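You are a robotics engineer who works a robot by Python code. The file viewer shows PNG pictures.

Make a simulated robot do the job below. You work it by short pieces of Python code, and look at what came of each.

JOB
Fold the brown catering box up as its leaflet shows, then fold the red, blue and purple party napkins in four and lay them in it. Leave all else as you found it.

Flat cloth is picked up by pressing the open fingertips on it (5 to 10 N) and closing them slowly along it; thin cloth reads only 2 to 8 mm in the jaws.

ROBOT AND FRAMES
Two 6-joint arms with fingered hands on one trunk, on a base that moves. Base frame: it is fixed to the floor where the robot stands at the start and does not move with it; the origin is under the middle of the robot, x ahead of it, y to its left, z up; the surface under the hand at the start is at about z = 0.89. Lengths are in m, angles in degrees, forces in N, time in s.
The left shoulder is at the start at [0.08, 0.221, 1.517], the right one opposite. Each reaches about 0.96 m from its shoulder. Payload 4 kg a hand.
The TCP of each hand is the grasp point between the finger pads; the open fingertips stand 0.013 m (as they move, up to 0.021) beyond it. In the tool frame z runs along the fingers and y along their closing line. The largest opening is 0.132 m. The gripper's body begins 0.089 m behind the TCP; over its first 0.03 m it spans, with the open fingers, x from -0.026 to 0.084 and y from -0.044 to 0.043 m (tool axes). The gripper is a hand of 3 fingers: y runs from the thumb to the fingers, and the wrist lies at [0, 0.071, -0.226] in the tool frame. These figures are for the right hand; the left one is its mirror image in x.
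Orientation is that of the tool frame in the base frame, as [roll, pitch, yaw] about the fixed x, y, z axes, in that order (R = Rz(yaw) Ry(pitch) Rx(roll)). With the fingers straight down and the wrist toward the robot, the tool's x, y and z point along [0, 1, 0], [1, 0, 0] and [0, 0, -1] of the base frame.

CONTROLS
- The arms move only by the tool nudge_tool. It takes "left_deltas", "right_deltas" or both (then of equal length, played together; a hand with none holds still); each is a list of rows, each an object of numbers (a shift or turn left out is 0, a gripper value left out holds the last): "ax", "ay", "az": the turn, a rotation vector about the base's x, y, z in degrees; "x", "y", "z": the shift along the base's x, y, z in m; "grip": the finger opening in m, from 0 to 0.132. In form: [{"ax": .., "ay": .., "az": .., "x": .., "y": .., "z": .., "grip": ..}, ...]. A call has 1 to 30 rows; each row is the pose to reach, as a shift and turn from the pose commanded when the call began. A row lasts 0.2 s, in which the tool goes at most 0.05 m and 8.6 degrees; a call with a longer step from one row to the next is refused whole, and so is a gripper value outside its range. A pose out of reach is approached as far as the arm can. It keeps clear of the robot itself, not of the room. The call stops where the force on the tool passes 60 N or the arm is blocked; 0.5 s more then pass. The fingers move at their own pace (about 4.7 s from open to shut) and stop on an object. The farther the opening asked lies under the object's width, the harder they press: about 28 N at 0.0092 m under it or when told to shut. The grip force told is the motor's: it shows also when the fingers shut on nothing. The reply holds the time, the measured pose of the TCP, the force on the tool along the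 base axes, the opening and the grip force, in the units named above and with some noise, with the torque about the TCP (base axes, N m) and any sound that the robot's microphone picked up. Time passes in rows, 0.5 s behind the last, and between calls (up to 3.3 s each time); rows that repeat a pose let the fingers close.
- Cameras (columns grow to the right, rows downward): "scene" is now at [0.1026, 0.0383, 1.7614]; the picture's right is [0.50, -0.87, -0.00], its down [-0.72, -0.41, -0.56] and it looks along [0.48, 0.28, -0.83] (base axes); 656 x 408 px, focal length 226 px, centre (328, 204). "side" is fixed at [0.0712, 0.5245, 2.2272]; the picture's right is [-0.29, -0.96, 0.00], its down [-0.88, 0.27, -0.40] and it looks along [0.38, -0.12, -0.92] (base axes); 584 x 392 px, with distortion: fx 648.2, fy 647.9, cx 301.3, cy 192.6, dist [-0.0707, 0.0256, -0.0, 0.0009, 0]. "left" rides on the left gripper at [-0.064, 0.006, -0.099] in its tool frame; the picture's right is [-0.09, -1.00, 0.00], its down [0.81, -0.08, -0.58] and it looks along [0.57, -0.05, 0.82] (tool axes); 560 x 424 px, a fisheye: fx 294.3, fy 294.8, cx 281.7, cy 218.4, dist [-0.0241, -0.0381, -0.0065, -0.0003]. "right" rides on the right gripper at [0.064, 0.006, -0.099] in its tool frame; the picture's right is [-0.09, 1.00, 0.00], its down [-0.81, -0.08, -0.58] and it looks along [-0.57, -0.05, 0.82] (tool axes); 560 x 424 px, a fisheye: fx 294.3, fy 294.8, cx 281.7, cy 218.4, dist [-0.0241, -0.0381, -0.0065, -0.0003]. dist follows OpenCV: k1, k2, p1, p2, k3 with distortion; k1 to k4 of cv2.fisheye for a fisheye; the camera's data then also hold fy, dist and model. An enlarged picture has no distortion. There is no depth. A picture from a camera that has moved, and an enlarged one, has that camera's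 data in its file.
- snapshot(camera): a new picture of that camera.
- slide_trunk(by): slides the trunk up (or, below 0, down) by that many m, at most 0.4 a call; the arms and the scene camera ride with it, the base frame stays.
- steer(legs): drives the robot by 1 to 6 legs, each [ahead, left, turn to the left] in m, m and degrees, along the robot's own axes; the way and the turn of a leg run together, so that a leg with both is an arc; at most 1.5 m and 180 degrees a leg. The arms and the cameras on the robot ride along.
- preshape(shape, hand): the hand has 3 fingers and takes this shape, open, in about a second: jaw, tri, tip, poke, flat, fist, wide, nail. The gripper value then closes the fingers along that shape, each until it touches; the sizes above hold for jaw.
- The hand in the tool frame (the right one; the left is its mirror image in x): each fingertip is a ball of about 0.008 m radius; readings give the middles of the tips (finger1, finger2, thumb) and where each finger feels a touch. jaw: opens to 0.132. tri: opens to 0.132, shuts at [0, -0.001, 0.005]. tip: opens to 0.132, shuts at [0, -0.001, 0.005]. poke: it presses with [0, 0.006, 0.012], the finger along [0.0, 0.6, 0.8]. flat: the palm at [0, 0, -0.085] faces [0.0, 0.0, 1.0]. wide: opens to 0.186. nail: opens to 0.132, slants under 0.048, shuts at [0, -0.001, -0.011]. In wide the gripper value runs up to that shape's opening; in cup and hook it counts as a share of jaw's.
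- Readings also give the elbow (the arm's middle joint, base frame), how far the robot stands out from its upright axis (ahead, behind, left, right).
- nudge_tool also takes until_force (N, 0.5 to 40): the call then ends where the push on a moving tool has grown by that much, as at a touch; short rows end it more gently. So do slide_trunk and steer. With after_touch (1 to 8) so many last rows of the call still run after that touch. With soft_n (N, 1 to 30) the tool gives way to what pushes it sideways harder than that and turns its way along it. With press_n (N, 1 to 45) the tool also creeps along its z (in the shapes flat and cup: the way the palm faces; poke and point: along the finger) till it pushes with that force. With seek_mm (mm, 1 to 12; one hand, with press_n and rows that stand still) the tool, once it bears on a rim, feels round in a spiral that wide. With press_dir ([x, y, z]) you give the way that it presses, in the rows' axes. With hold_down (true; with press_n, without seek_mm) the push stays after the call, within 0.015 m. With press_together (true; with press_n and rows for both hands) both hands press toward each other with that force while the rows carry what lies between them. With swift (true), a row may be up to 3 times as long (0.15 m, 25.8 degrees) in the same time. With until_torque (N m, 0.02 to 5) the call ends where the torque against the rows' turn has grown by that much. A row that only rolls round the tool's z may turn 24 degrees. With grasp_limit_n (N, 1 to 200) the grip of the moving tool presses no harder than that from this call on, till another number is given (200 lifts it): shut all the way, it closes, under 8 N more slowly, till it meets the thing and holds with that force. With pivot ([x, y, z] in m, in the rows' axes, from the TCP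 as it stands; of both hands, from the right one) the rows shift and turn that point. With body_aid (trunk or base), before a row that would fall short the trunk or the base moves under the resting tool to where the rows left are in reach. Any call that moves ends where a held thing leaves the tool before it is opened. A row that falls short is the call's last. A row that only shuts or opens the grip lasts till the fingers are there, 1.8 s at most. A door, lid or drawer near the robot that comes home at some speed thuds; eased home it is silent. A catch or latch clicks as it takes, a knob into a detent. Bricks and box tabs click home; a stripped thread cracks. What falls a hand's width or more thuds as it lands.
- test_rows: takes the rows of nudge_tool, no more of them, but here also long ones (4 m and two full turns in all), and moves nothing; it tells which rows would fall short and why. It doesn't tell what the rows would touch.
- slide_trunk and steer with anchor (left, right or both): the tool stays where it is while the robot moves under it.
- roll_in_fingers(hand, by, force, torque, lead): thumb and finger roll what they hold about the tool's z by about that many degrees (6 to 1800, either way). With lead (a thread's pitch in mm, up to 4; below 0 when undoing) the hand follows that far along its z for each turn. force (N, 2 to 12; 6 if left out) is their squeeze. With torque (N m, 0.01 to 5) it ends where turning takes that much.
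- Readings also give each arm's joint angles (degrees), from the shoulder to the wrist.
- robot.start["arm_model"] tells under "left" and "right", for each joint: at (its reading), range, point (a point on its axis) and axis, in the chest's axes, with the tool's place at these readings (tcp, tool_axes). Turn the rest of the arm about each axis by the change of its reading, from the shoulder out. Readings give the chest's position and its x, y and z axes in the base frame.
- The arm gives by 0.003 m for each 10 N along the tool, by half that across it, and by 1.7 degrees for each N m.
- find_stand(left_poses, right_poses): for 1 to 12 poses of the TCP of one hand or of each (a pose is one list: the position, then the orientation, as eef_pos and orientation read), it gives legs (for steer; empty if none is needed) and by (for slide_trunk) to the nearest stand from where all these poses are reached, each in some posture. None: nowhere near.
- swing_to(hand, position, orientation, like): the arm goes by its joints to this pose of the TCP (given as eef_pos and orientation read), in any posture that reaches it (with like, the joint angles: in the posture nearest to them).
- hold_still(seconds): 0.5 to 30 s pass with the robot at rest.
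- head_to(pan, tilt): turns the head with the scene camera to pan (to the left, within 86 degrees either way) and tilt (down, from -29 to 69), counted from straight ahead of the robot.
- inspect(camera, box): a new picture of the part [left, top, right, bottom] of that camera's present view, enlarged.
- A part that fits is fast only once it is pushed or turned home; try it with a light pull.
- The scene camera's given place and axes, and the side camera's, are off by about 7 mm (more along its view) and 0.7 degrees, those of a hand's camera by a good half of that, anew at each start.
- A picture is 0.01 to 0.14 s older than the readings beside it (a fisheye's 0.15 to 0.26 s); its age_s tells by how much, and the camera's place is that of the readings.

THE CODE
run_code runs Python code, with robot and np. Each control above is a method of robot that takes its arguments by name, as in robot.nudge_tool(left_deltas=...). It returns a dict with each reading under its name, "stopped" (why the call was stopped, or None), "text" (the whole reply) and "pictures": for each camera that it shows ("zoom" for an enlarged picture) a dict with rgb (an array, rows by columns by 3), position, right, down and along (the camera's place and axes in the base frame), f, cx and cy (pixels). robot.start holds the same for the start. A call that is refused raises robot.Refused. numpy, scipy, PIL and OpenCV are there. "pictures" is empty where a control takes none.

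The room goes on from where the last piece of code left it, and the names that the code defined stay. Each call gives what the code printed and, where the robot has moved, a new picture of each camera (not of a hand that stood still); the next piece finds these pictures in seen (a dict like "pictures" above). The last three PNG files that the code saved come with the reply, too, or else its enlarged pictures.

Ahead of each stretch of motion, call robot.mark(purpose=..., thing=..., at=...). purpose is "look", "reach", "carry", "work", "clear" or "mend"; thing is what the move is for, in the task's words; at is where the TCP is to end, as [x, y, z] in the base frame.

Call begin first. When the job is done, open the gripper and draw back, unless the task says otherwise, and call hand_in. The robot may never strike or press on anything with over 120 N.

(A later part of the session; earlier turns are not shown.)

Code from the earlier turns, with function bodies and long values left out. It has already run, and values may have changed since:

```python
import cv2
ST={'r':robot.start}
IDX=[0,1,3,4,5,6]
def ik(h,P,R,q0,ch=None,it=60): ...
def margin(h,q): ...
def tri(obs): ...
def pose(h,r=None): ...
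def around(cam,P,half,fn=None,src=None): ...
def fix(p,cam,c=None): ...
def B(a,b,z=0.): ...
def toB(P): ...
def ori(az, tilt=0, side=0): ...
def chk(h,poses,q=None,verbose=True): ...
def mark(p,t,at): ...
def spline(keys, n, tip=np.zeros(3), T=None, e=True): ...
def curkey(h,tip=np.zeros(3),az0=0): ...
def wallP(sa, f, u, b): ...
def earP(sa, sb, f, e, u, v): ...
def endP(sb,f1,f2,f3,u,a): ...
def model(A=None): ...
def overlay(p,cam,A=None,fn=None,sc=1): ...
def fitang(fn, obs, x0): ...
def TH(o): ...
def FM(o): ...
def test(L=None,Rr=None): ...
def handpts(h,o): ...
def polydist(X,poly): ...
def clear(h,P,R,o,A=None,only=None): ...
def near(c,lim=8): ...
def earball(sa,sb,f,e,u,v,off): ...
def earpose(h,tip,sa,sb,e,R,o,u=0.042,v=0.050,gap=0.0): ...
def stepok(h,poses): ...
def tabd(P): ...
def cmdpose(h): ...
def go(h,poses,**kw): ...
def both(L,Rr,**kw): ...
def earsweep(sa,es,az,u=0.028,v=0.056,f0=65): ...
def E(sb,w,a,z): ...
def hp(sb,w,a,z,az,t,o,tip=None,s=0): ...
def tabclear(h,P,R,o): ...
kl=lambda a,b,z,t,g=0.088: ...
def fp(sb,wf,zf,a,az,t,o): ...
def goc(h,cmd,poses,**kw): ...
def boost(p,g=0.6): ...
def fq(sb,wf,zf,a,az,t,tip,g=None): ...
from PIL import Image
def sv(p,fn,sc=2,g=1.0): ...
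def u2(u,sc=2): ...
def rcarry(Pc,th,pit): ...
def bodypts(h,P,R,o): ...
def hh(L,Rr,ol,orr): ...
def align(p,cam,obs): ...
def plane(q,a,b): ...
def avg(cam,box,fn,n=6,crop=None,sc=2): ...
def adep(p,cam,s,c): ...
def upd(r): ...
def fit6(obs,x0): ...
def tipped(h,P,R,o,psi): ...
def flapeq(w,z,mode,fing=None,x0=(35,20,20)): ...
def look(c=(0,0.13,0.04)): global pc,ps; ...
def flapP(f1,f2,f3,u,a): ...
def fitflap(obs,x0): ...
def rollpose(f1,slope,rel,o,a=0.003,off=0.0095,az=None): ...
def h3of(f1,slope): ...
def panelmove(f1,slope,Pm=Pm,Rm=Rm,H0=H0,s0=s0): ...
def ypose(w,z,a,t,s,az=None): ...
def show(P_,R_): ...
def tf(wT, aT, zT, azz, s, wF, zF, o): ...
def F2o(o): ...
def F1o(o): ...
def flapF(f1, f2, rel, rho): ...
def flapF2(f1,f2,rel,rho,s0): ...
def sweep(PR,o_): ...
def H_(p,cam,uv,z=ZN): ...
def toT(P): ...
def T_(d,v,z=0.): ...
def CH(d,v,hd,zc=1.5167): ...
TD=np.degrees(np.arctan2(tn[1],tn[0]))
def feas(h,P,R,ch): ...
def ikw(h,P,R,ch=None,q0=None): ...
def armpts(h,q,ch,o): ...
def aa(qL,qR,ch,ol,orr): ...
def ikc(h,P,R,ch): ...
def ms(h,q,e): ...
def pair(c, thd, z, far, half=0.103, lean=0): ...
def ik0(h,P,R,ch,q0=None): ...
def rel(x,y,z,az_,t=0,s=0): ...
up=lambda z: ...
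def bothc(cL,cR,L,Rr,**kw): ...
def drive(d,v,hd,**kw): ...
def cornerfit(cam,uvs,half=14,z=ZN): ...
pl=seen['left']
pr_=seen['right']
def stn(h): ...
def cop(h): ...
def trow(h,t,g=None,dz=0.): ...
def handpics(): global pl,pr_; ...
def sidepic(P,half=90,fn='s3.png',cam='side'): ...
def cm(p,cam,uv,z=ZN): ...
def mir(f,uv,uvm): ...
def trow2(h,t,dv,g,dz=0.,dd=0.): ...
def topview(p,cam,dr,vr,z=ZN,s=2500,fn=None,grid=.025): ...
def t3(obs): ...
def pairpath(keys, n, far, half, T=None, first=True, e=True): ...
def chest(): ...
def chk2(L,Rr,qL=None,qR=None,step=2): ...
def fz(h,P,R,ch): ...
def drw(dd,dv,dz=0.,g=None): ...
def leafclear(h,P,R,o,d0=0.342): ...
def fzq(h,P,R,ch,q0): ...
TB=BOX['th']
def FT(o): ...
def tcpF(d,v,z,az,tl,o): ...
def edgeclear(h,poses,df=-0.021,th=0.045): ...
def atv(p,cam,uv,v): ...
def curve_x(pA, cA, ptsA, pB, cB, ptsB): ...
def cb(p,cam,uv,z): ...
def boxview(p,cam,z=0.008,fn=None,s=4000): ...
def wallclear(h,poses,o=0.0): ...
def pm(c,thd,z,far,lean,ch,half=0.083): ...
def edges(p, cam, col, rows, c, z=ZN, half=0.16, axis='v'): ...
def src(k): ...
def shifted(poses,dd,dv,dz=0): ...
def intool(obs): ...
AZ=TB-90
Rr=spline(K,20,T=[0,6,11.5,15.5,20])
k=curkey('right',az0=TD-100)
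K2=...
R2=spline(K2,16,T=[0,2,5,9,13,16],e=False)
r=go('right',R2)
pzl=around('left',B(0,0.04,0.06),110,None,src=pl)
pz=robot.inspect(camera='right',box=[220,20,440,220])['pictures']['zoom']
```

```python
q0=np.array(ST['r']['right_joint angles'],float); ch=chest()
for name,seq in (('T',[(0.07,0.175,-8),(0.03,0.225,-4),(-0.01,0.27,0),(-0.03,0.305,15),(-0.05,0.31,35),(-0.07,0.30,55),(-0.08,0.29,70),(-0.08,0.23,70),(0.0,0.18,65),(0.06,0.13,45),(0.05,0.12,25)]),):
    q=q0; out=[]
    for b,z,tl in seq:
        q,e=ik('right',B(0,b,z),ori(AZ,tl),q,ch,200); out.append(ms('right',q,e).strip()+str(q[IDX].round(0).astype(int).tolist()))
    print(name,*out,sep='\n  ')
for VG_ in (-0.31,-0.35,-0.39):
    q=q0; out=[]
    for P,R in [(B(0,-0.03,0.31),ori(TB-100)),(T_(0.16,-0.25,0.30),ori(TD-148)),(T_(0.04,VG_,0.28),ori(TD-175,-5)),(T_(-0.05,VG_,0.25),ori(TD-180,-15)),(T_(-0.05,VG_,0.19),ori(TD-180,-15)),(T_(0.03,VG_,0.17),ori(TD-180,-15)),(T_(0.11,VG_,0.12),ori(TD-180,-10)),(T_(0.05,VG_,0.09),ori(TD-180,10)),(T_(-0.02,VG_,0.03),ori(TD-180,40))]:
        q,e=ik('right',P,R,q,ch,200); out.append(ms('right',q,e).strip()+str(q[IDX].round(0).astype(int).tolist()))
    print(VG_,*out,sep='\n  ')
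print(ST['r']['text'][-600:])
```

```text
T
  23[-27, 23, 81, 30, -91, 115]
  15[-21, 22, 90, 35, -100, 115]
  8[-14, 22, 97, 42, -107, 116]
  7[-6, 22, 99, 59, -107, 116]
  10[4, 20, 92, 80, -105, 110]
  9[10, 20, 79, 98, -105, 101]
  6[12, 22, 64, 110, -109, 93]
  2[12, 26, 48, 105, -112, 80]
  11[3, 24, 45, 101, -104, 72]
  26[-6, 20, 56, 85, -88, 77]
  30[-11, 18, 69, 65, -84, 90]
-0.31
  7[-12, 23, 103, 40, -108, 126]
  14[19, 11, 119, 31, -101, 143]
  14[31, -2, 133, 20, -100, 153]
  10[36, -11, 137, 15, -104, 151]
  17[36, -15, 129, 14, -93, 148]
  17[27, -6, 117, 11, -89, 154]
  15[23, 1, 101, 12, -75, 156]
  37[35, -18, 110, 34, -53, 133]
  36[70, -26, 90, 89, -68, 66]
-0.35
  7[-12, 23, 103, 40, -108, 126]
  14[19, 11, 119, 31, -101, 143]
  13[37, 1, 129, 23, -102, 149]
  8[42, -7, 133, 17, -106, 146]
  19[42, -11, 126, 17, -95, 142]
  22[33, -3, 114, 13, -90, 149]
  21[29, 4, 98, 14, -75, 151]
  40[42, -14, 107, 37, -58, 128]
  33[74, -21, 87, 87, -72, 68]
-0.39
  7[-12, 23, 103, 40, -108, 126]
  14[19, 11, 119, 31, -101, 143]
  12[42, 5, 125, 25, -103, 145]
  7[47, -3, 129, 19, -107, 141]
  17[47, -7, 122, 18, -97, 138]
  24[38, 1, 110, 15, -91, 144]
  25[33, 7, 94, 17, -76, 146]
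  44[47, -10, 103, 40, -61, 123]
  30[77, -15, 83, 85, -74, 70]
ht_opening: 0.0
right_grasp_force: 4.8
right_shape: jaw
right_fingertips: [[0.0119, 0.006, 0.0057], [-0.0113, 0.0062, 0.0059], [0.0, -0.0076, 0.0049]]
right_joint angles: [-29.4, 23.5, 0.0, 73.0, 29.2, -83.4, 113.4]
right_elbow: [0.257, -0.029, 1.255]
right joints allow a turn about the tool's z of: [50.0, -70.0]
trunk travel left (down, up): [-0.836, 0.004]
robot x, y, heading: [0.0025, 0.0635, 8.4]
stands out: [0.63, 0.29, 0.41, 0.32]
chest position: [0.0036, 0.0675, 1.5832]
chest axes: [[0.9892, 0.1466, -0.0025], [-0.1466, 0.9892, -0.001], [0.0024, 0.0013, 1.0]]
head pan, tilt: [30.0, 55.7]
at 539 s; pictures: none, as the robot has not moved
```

```python
k=curkey('right',az0=TD-100)
K=[k,(B(0,0.070,0.178),AZ,-8,0,None),(B(0,0.032,0.228),AZ,-4,0,None),(B(0,-0.005,0.275),AZ,2,0,None),(B(0,-0.03,0.305),AZ,18,0,None),(B(0,-0.052,0.308),AZ,38,0,None),(B(0,-0.068,0.30),AZ,58,0,None)]
Rr=spline(K,22,T=[0,3.5,7,10.5,14,18,22],e=False)
assert test(None,Rr) and stepok('right',Rr); Q=chk('right',Rr)
mark('mend','blue napkin',Rr[-1][0])
r=go('right',Rr); stn('right')
handpics()
ps=sidepic(B(0,0.0,0.17),half=70,fn='s3.png',cam='scene')
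psd=sidepic(B(0,0.0,0.15),half=110,fn='s1.png',cam='side')
```

```text
right max step [0.019 5.137] 22
right bad [] min margin 7.6 end [  10.   20.   77.  100. -105.  100.]
  right t 544.4 None tcp [203.4 -21.6 300. ] tips [[215.1, -18.7, 291.9], [192.0, -21.0, 291.6], [202.6, -13.4, 303.9]] 
     touch [] F [0.7 0.2 0.1] open 0.0 gf 4.9
at 545 s; pictures: scene, right, side, s2.png, s3.png, s1.png
```

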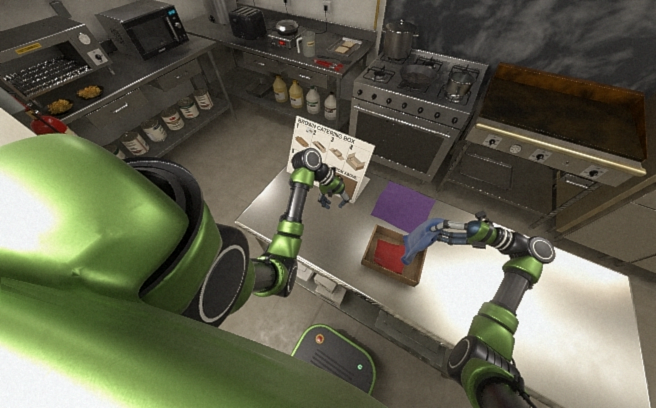

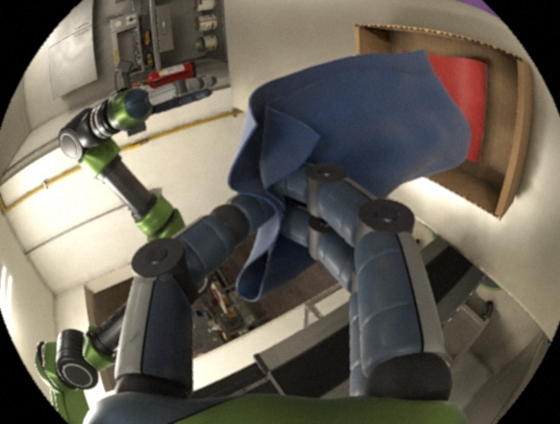

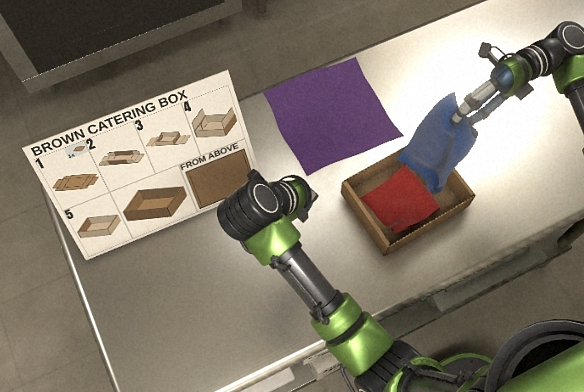

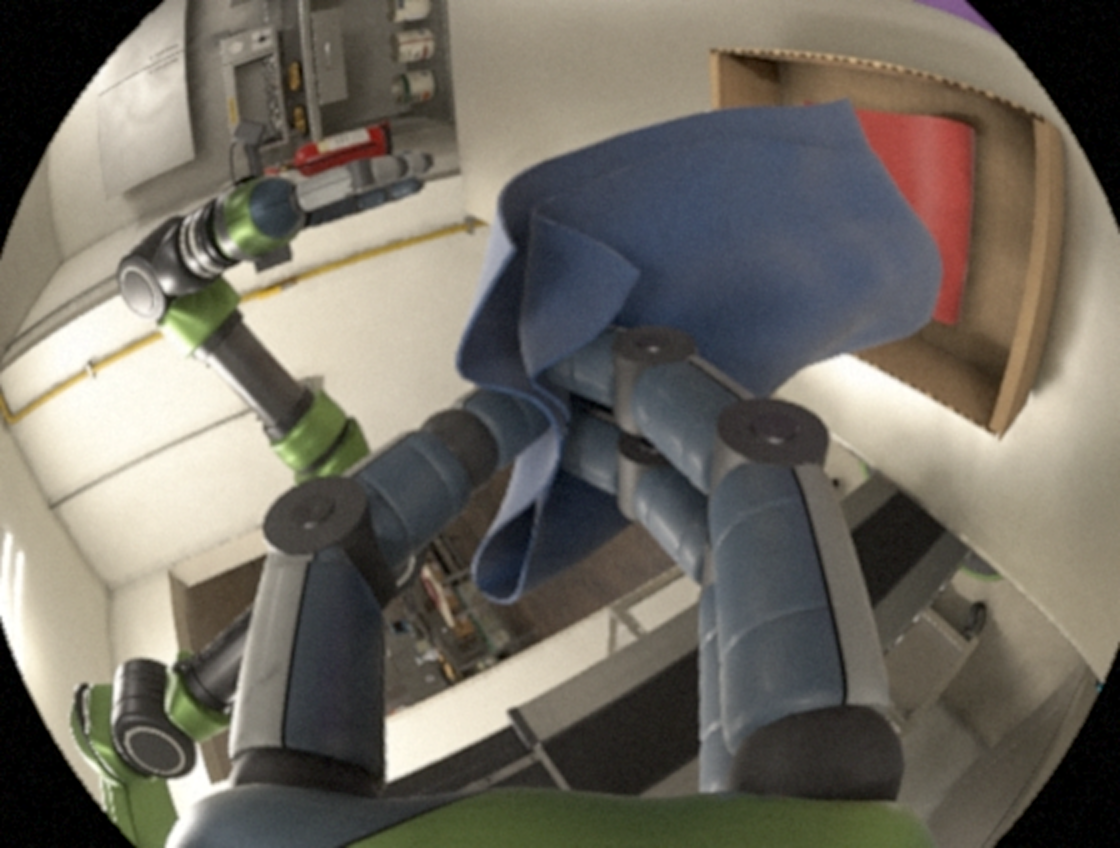

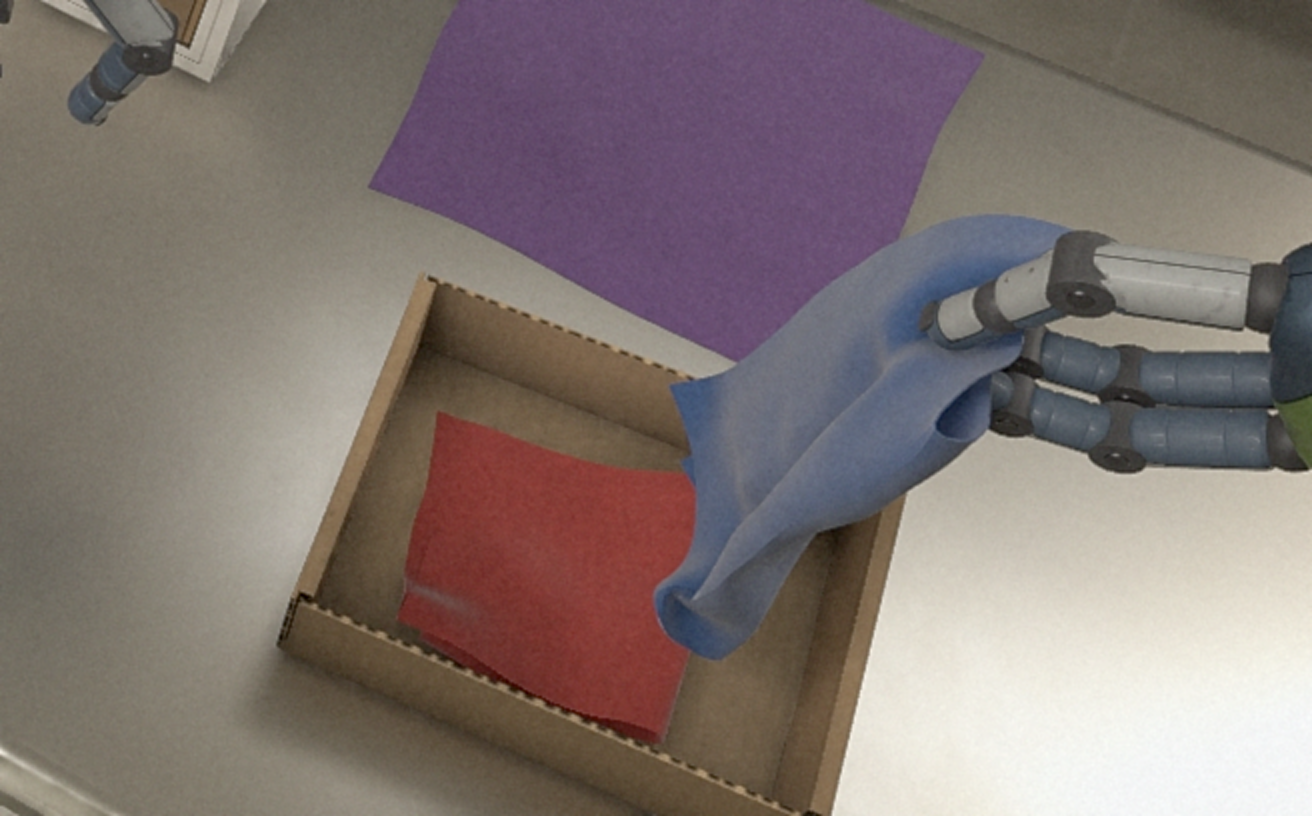

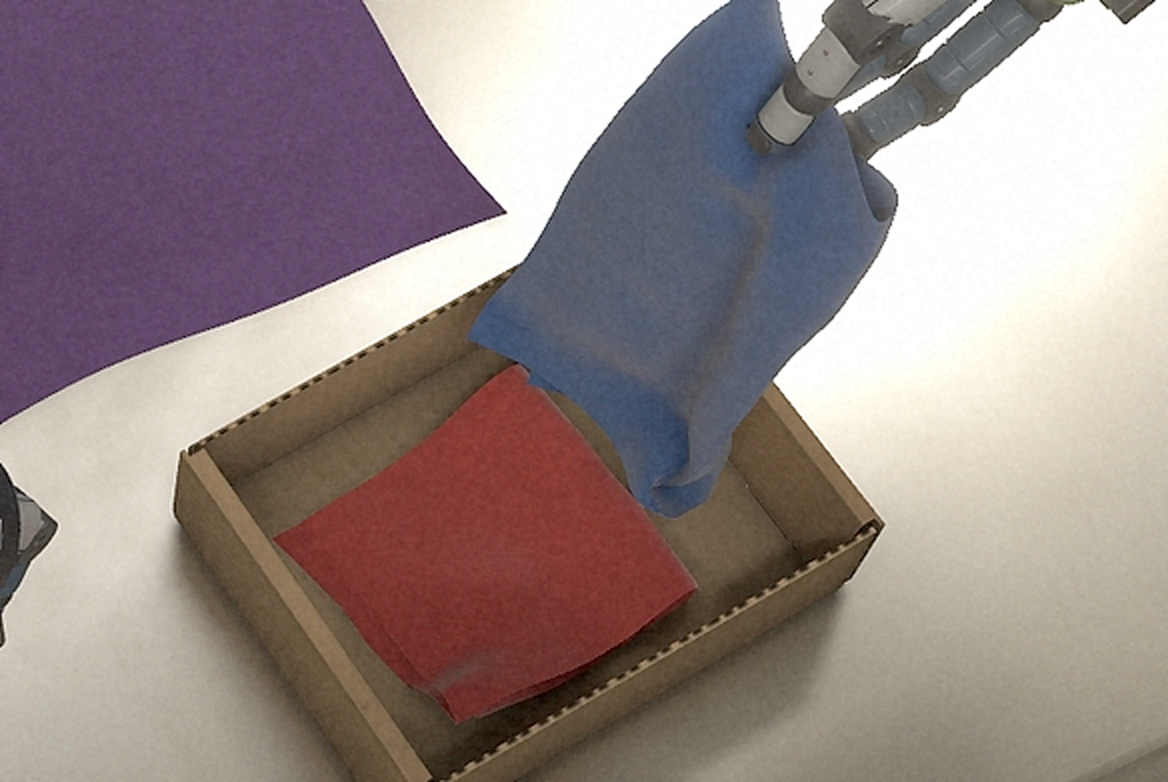

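```python
def inB(obs):
    X=tri([(fix(p,c),u2(uv)) for p,c,uv in obs]); return (1000*toB(X)).round(0).tolist(),t3(obs)[1]
print('TCP',(1000*toB(pose('right')[0])).round(0))
print('hem corner',inB([(ps,'scene',(671,385)),(psd,'side',(470,341)),(pr_,'right',(850,101))]))
print('hem corner',inB([(ps,'scene',(671,385)),(psd,'side',(470,341))]))
print('corner 2',inB([(ps,'scene',(682,463)),(psd,'side',(528,381))]))
print('pucker tip',inB([(ps,'scene',(697,612)),(psd,'side',(652,487))]))
print('end',inB([(ps,'scene',(712,657)),(psd,'side',(680,515))]))
print('top fold corner',inB([(ps,'scene',(950,438)),(psd,'side',(884,220)),(pr_,'right',(505,600))]))
print(curve_x(pr_,'right',[(880,160),(915,220),(938,270),(925,325)],ps,'scene',[(671,385),(682,463),(694,490),(695,530),(680,565),(657,600),(662,630),(712,657),(745,640)]))
pzl=robot.inspect(camera='left',box=[440,150,560,330])['pictures']['zoom']; Image.fromarray(cv2.resize(boost(pzl,0.7),None,fx=2,fy=2,interpolation=cv2.INTER_CUBIC)).save('s2.png')
ps2=sidepic(B(0,-0.045,0.10),half=30,fn='s3.png',cam='scene')
psd2=sidepic(B(0,-0.045,0.10),half=45,fn='s1.png',cam='side')
```

```text
TCP [ -0. -68. 300.]
hem corner ([63.0, -7.0, 87.0], [[1.9, 6.9], [-3.4, -2.9], [-2.9, -1.4]])
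hem corner ([57.0, -3.0, 100.0], [[-2.1, 1.1], [0.3, -2.3]])
corner 2 ([36.0, -20.0, 79.0], [[0.6, -0.5], [-0.3, 1.0]])
pucker tip ([-25.0, -43.0, 66.0], [[-4.3, 2.5], [0.5, -4.9]])
end ([-34.0, -55.0, 46.0], [[-8.6, 5.1], [1.2, -10.0]])
top fold corner ([-54.0, -63.0, 317.0], [[1.9, 3.3], [5.7, 0.1], [-4.4, -10.2]])
[([232.0, 28.1, 78.7], np.float64(0.1)), ([202.5, 12.7, 55.8], np.float64(0.1)), ([176.3, -1.3, 39.2], np.float64(0.1)), ([164.6, -19.1, 90.4], np.float64(2.5))]
at 545 s; pictures: s2.png, s3.png, s1.png
```

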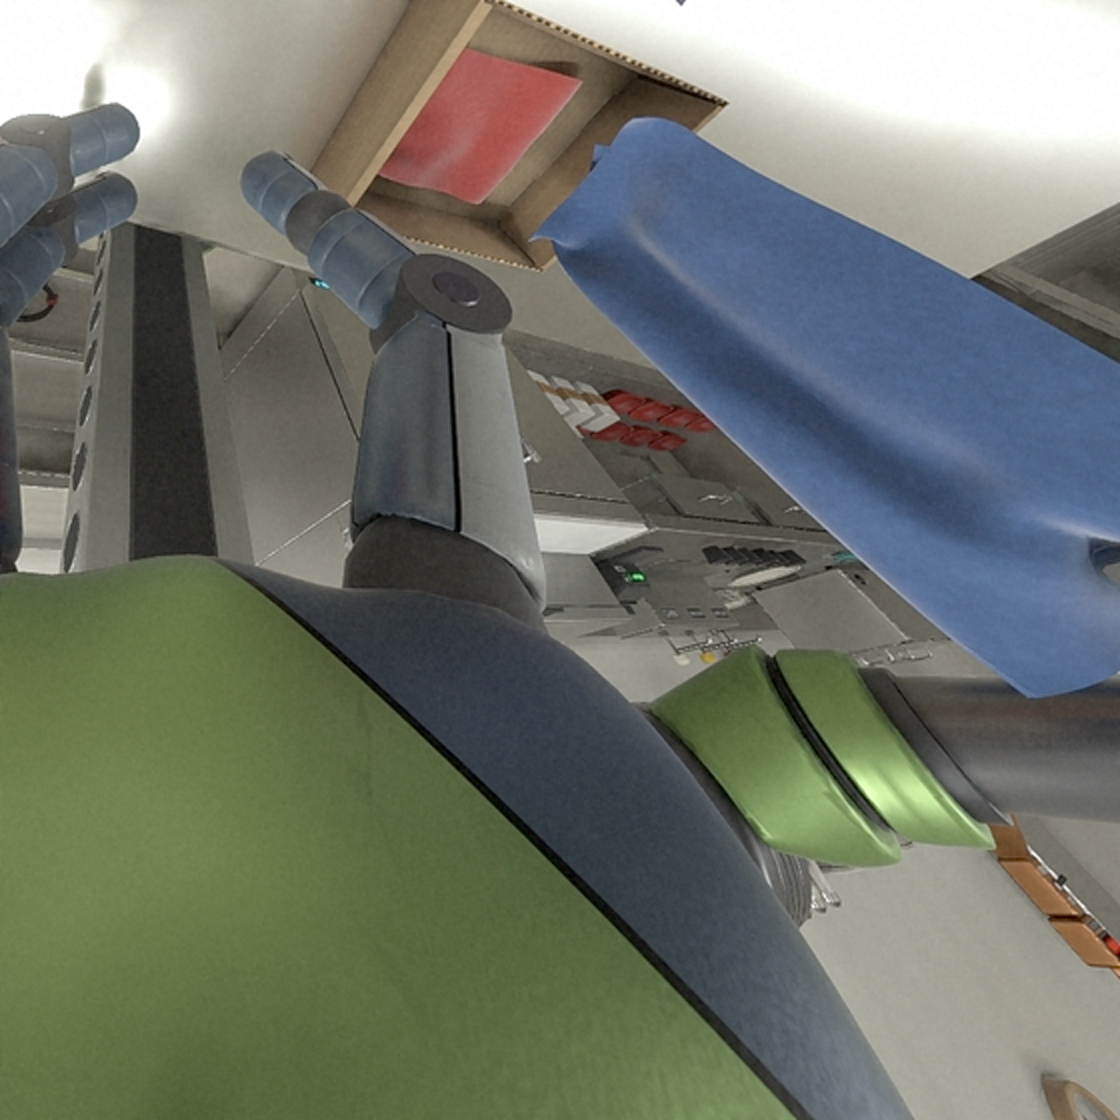

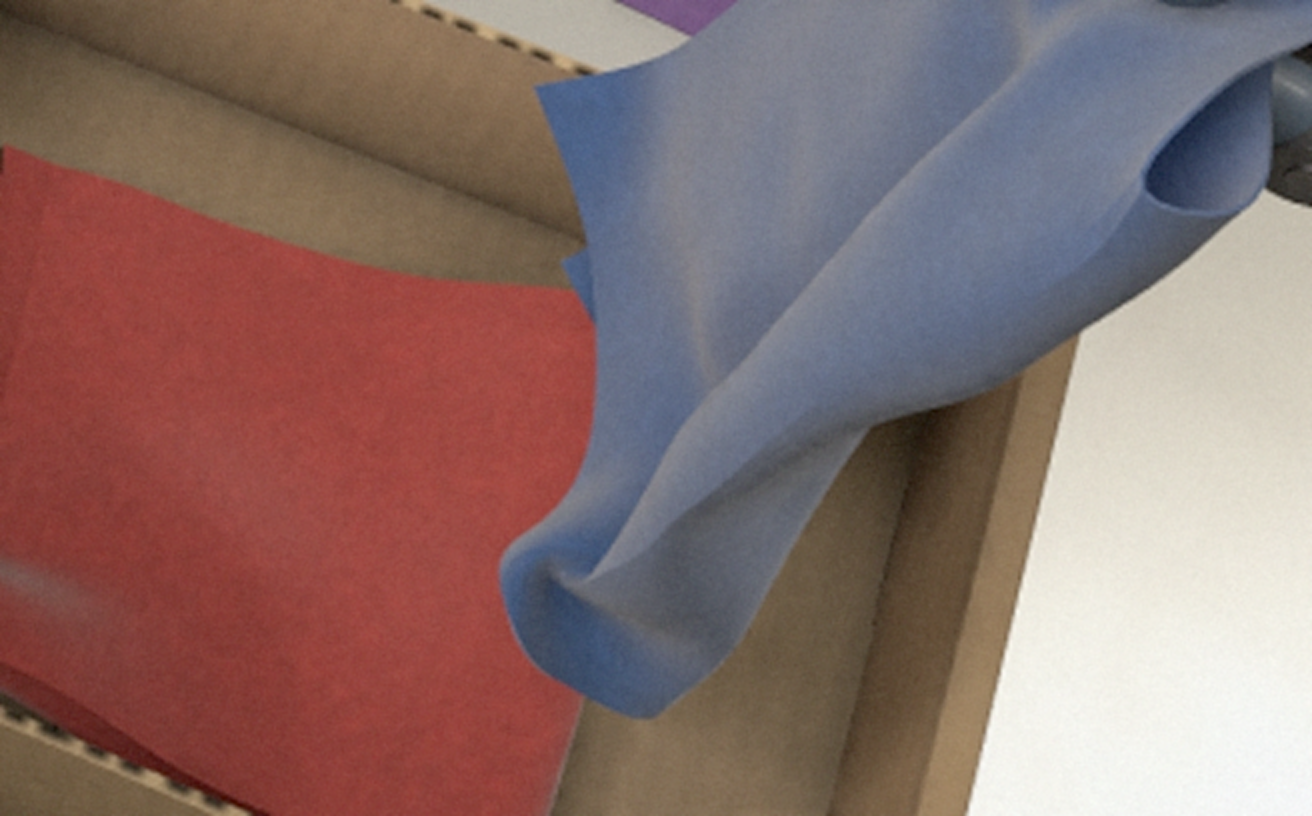

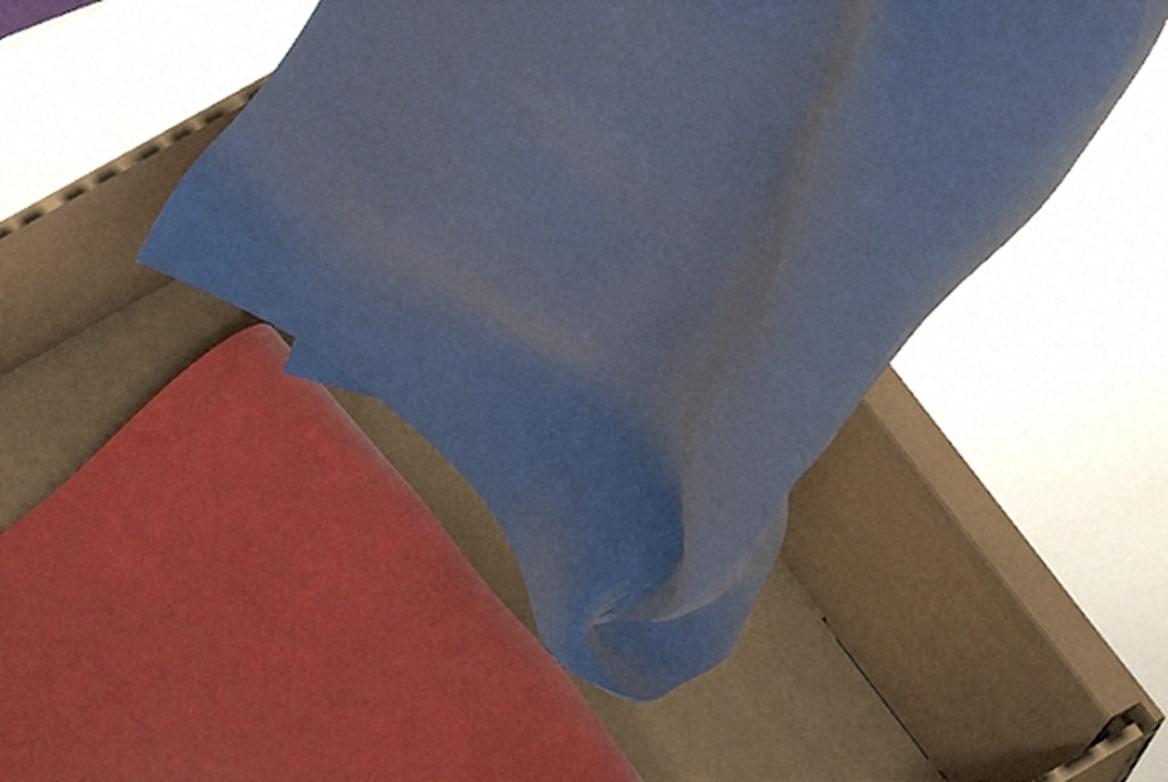

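```python
k=curkey('right',az0=TD-100)
K=[k,(B(-0.006,0.0,0.296),TB-99,58,0,None),(B(-0.009,0.030,0.278),TB-104,58,0,None),(B(-0.009,0.028,0.256),TB-104,58,0,None),(B(-0.008,0.008,0.234),TB-102,58,0,None),(B(-0.005,-0.025,0.203),TB-98,57,0,None),(B(-0.002,-0.062,0.162),TB-94,53,0,None),(B(0.0,-0.088,0.130),TB-91,46,0,None)]
Rr=spline(K,26,T=[0,5,8.5,10.5,13,17,22,26],e=False)
print(test(None,Rr),stepok('right',Rr)); Q=chk('right',Rr); print([round(margin('right',q)) for q in Q]); print(wallclear('right',Rr)[-6:])
print([(1000*toB(p[0])).round(0)[1:].tolist() for p in Rr])
K3=[(Rr[-1][0],TB-91,46,0,None),(B(0,-0.062,0.132),AZ,36,0,None),(B(0,-0.028,0.120),AZ,22,0,None),(B(0,0.005,0.092),AZ,10,0,None),(B(0,0.027,0.064),AZ,2,0,None),(B(0,0.038,0.048),AZ,0,0,None)]
R3=spline(K3,17,T=[0,3,7,11.5,15,17],e=False); Q3=chk('right',R3,Q[-1]); print(wallclear('right',R3))
```

```text
right max step [0.016 2.231] 26
True True
right bad [] min margin 11.2 end [  11.   24.   49.   82. -104.   72.]
[14, 17, 20, 23, 26, 30, 33, 35, 35, 34, 34, 32, 29, 27, 25, 22, 20, 19, 17, 16, 14, 13, 12, 12, 11, 11]
[(83, 'f11.4'), (74, 'f11.2'), (66, 'f11.0'), (58, 'f11.0'), (51, 'f11.0'), (44, 'f11.0')]
[[-52.0, 300.0], [-37.0, 299.0], [-24.0, 298.0], [-11.0, 297.0], [-0.0, 296.0], [11.0, 293.0], [22.0, 288.0], [29.0, 282.0], [30.0, 273.0], [29.0, 262.0], [26.0, 251.0], [18.0, 242.0], [8.0, 234.0], [-0.0, 226.0], [-9.0, 218.0], [-17.0, 211.0], [-25.0, 203.0], [-33.0, 195.0], [-40.0, 187.0], [-48.0, 178.0], [-55.0, 170.0], [-62.0, 162.0], [-69.0, 154.0], [-75.0, 146.0], [-82.0, 138.0], [-88.0, 130.0]]
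right bad [] min margin 12.8 end [-20.  21.  61.  40. -75.  96.]
[(47, 'f10.8'), (50, 'f11.0'), (53, 'f11.0'), (56, 'f21.0'), (58, 'f21.0'), (61, 'f11.0'), (64, 'f11.2'), (67, 'f21.2'), (69, 'f11.4'), (67, 'f20.0'), (65, 'f10.0'), (63, 'f10.0'), (62, 'f10.0'), (54, 'th1.4'), (43, 'th1.6'), (33, 'th1.8'), (24, 'th1.8')]
at 545 s; pictures: scene, side
```

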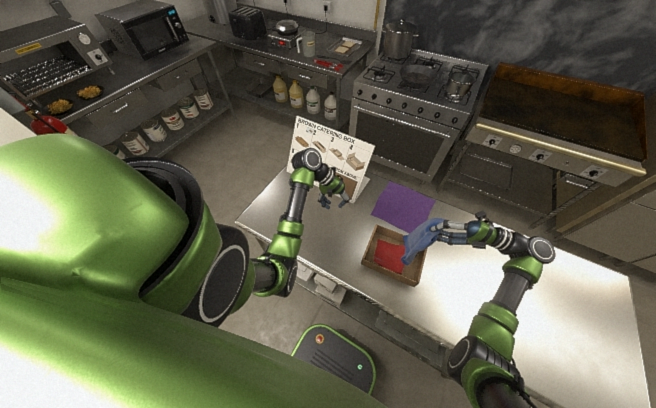

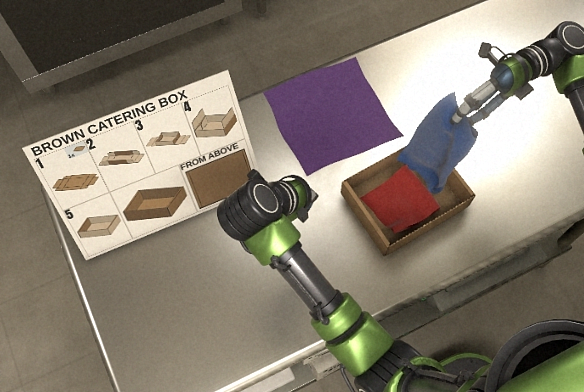

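```python
mark('mend','blue napkin',Rr[-1][0])
r=go('right',Rr[:10]); stn('right')
handpics()
ps=sidepic(B(0,0.04,0.06),half=48,fn='s3.png',cam='scene')
psd=sidepic(B(0,0.04,0.06),half=70,fn='s1.png',cam='side')
```

```text
right t 547.2 None tcp [184.5  74.6 261.3] tips [[196.5, 74.5, 253.1], [173.5, 77.9, 253.0], [185.7, 82.7, 265.1]] 
     touch [] F [ 0.3 -0.   0.5] open 0.0 gf 4.6
at 548 s; pictures: scene, right, side, s2.png, s3.png, s1.png
```

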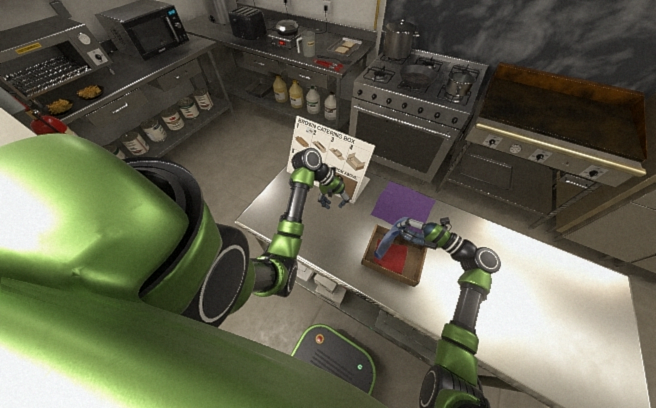

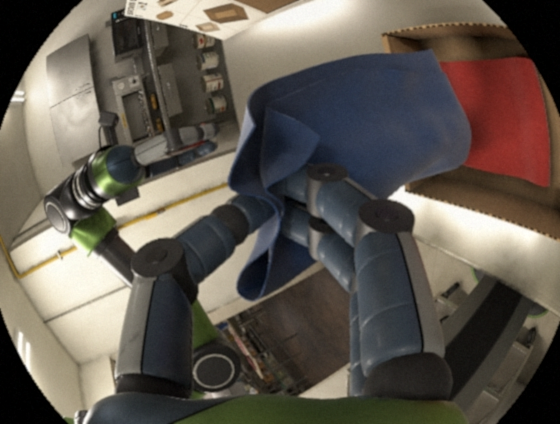

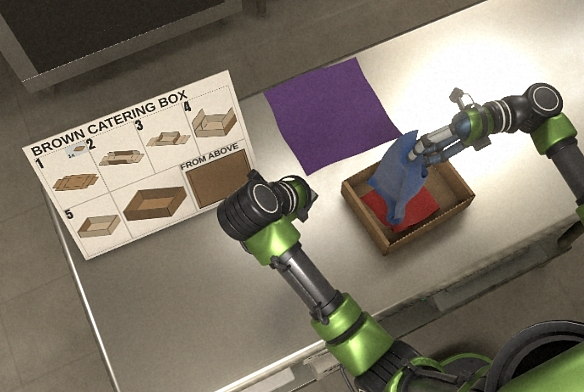

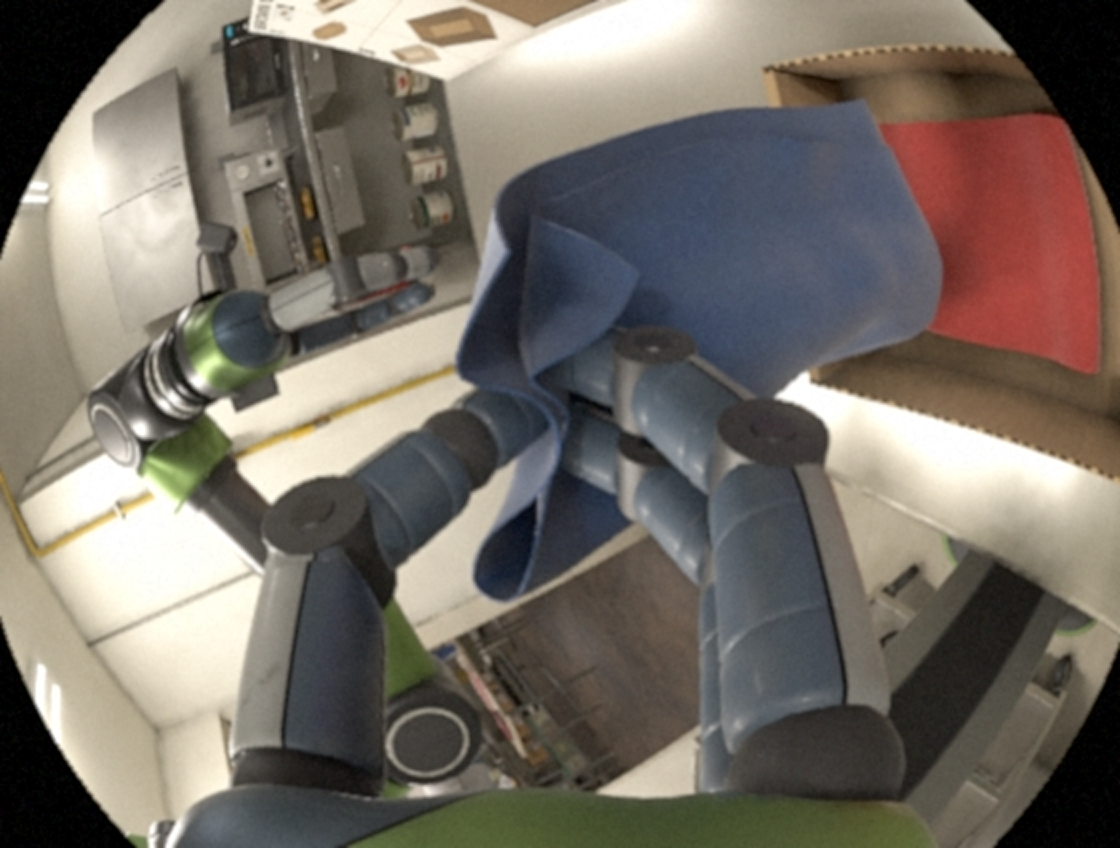

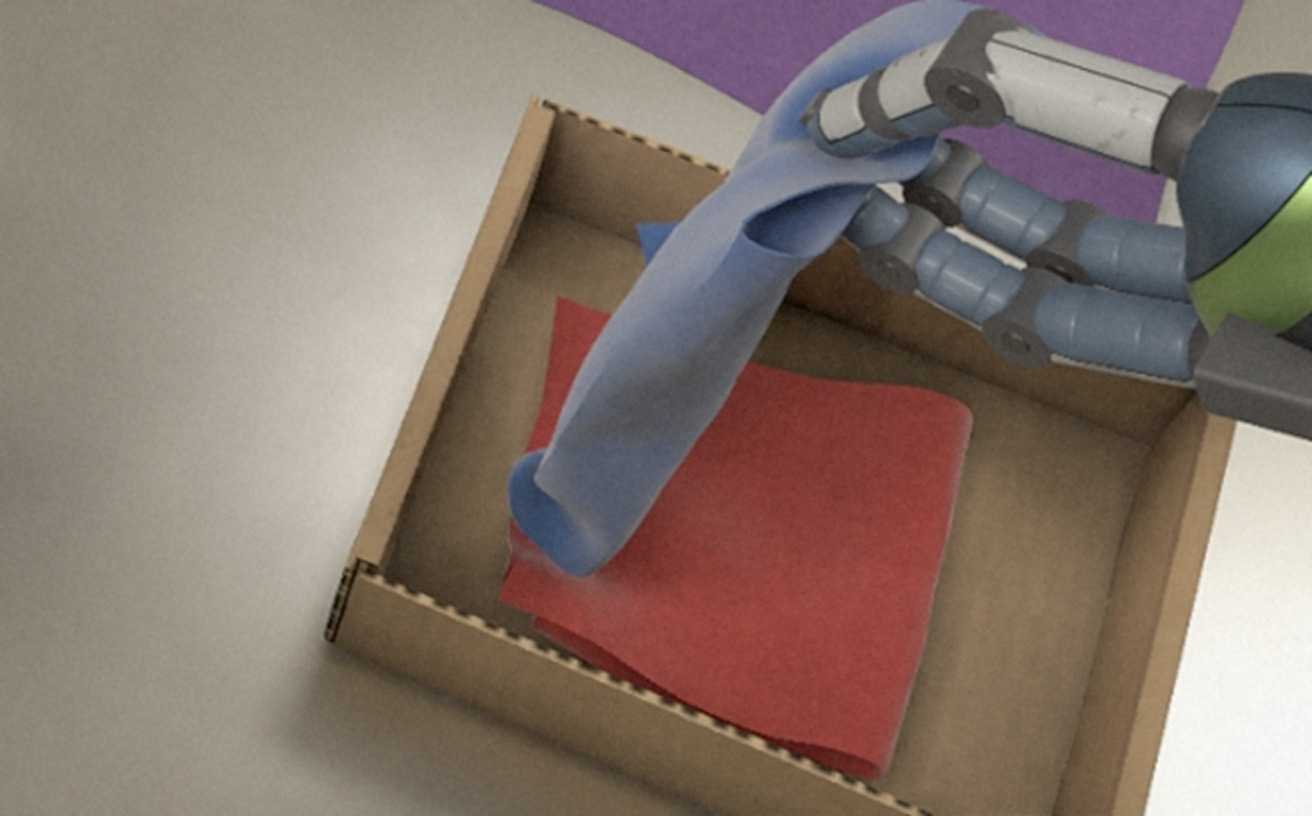

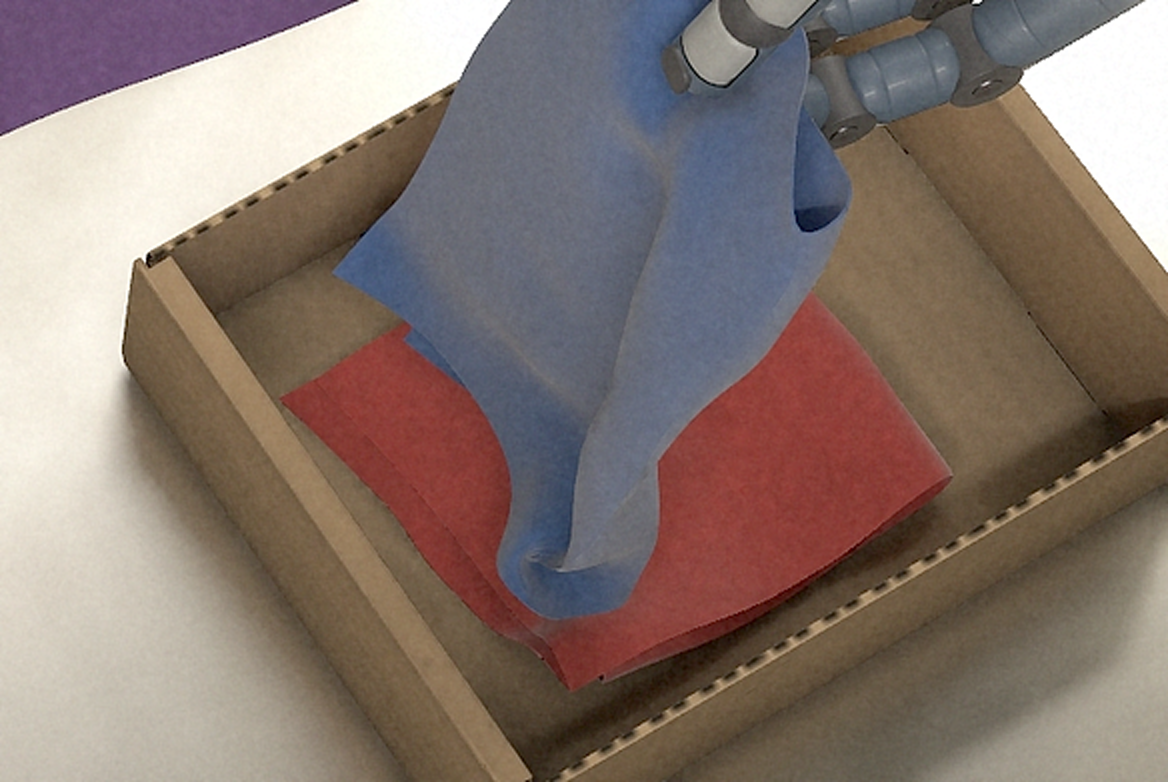

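```python
r=go('right',Rr[10:]); stn('right')
handpics()
ps=sidepic(B(0,0.0,0.04),half=52,fn='s3.png',cam='scene')
psd=sidepic(B(0,0.0,0.04),half=75,fn='s1.png',cam='side')
boxview(ps,'scene',fn='s2.png',z=0.018)
```

```text
right t 552.3 None tcp [205.8 -41.4 129.8] tips [[217.7, -40.5, 121.5], [194.6, -42.5, 121.2], [205.0, -32.7, 131.9]] 
     touch [] F [ 1.  -0.1  0.2] open 0.0 gf 5.5
at 552 s; pictures: scene, right, side, s3.png, s1.png, s2.png
```

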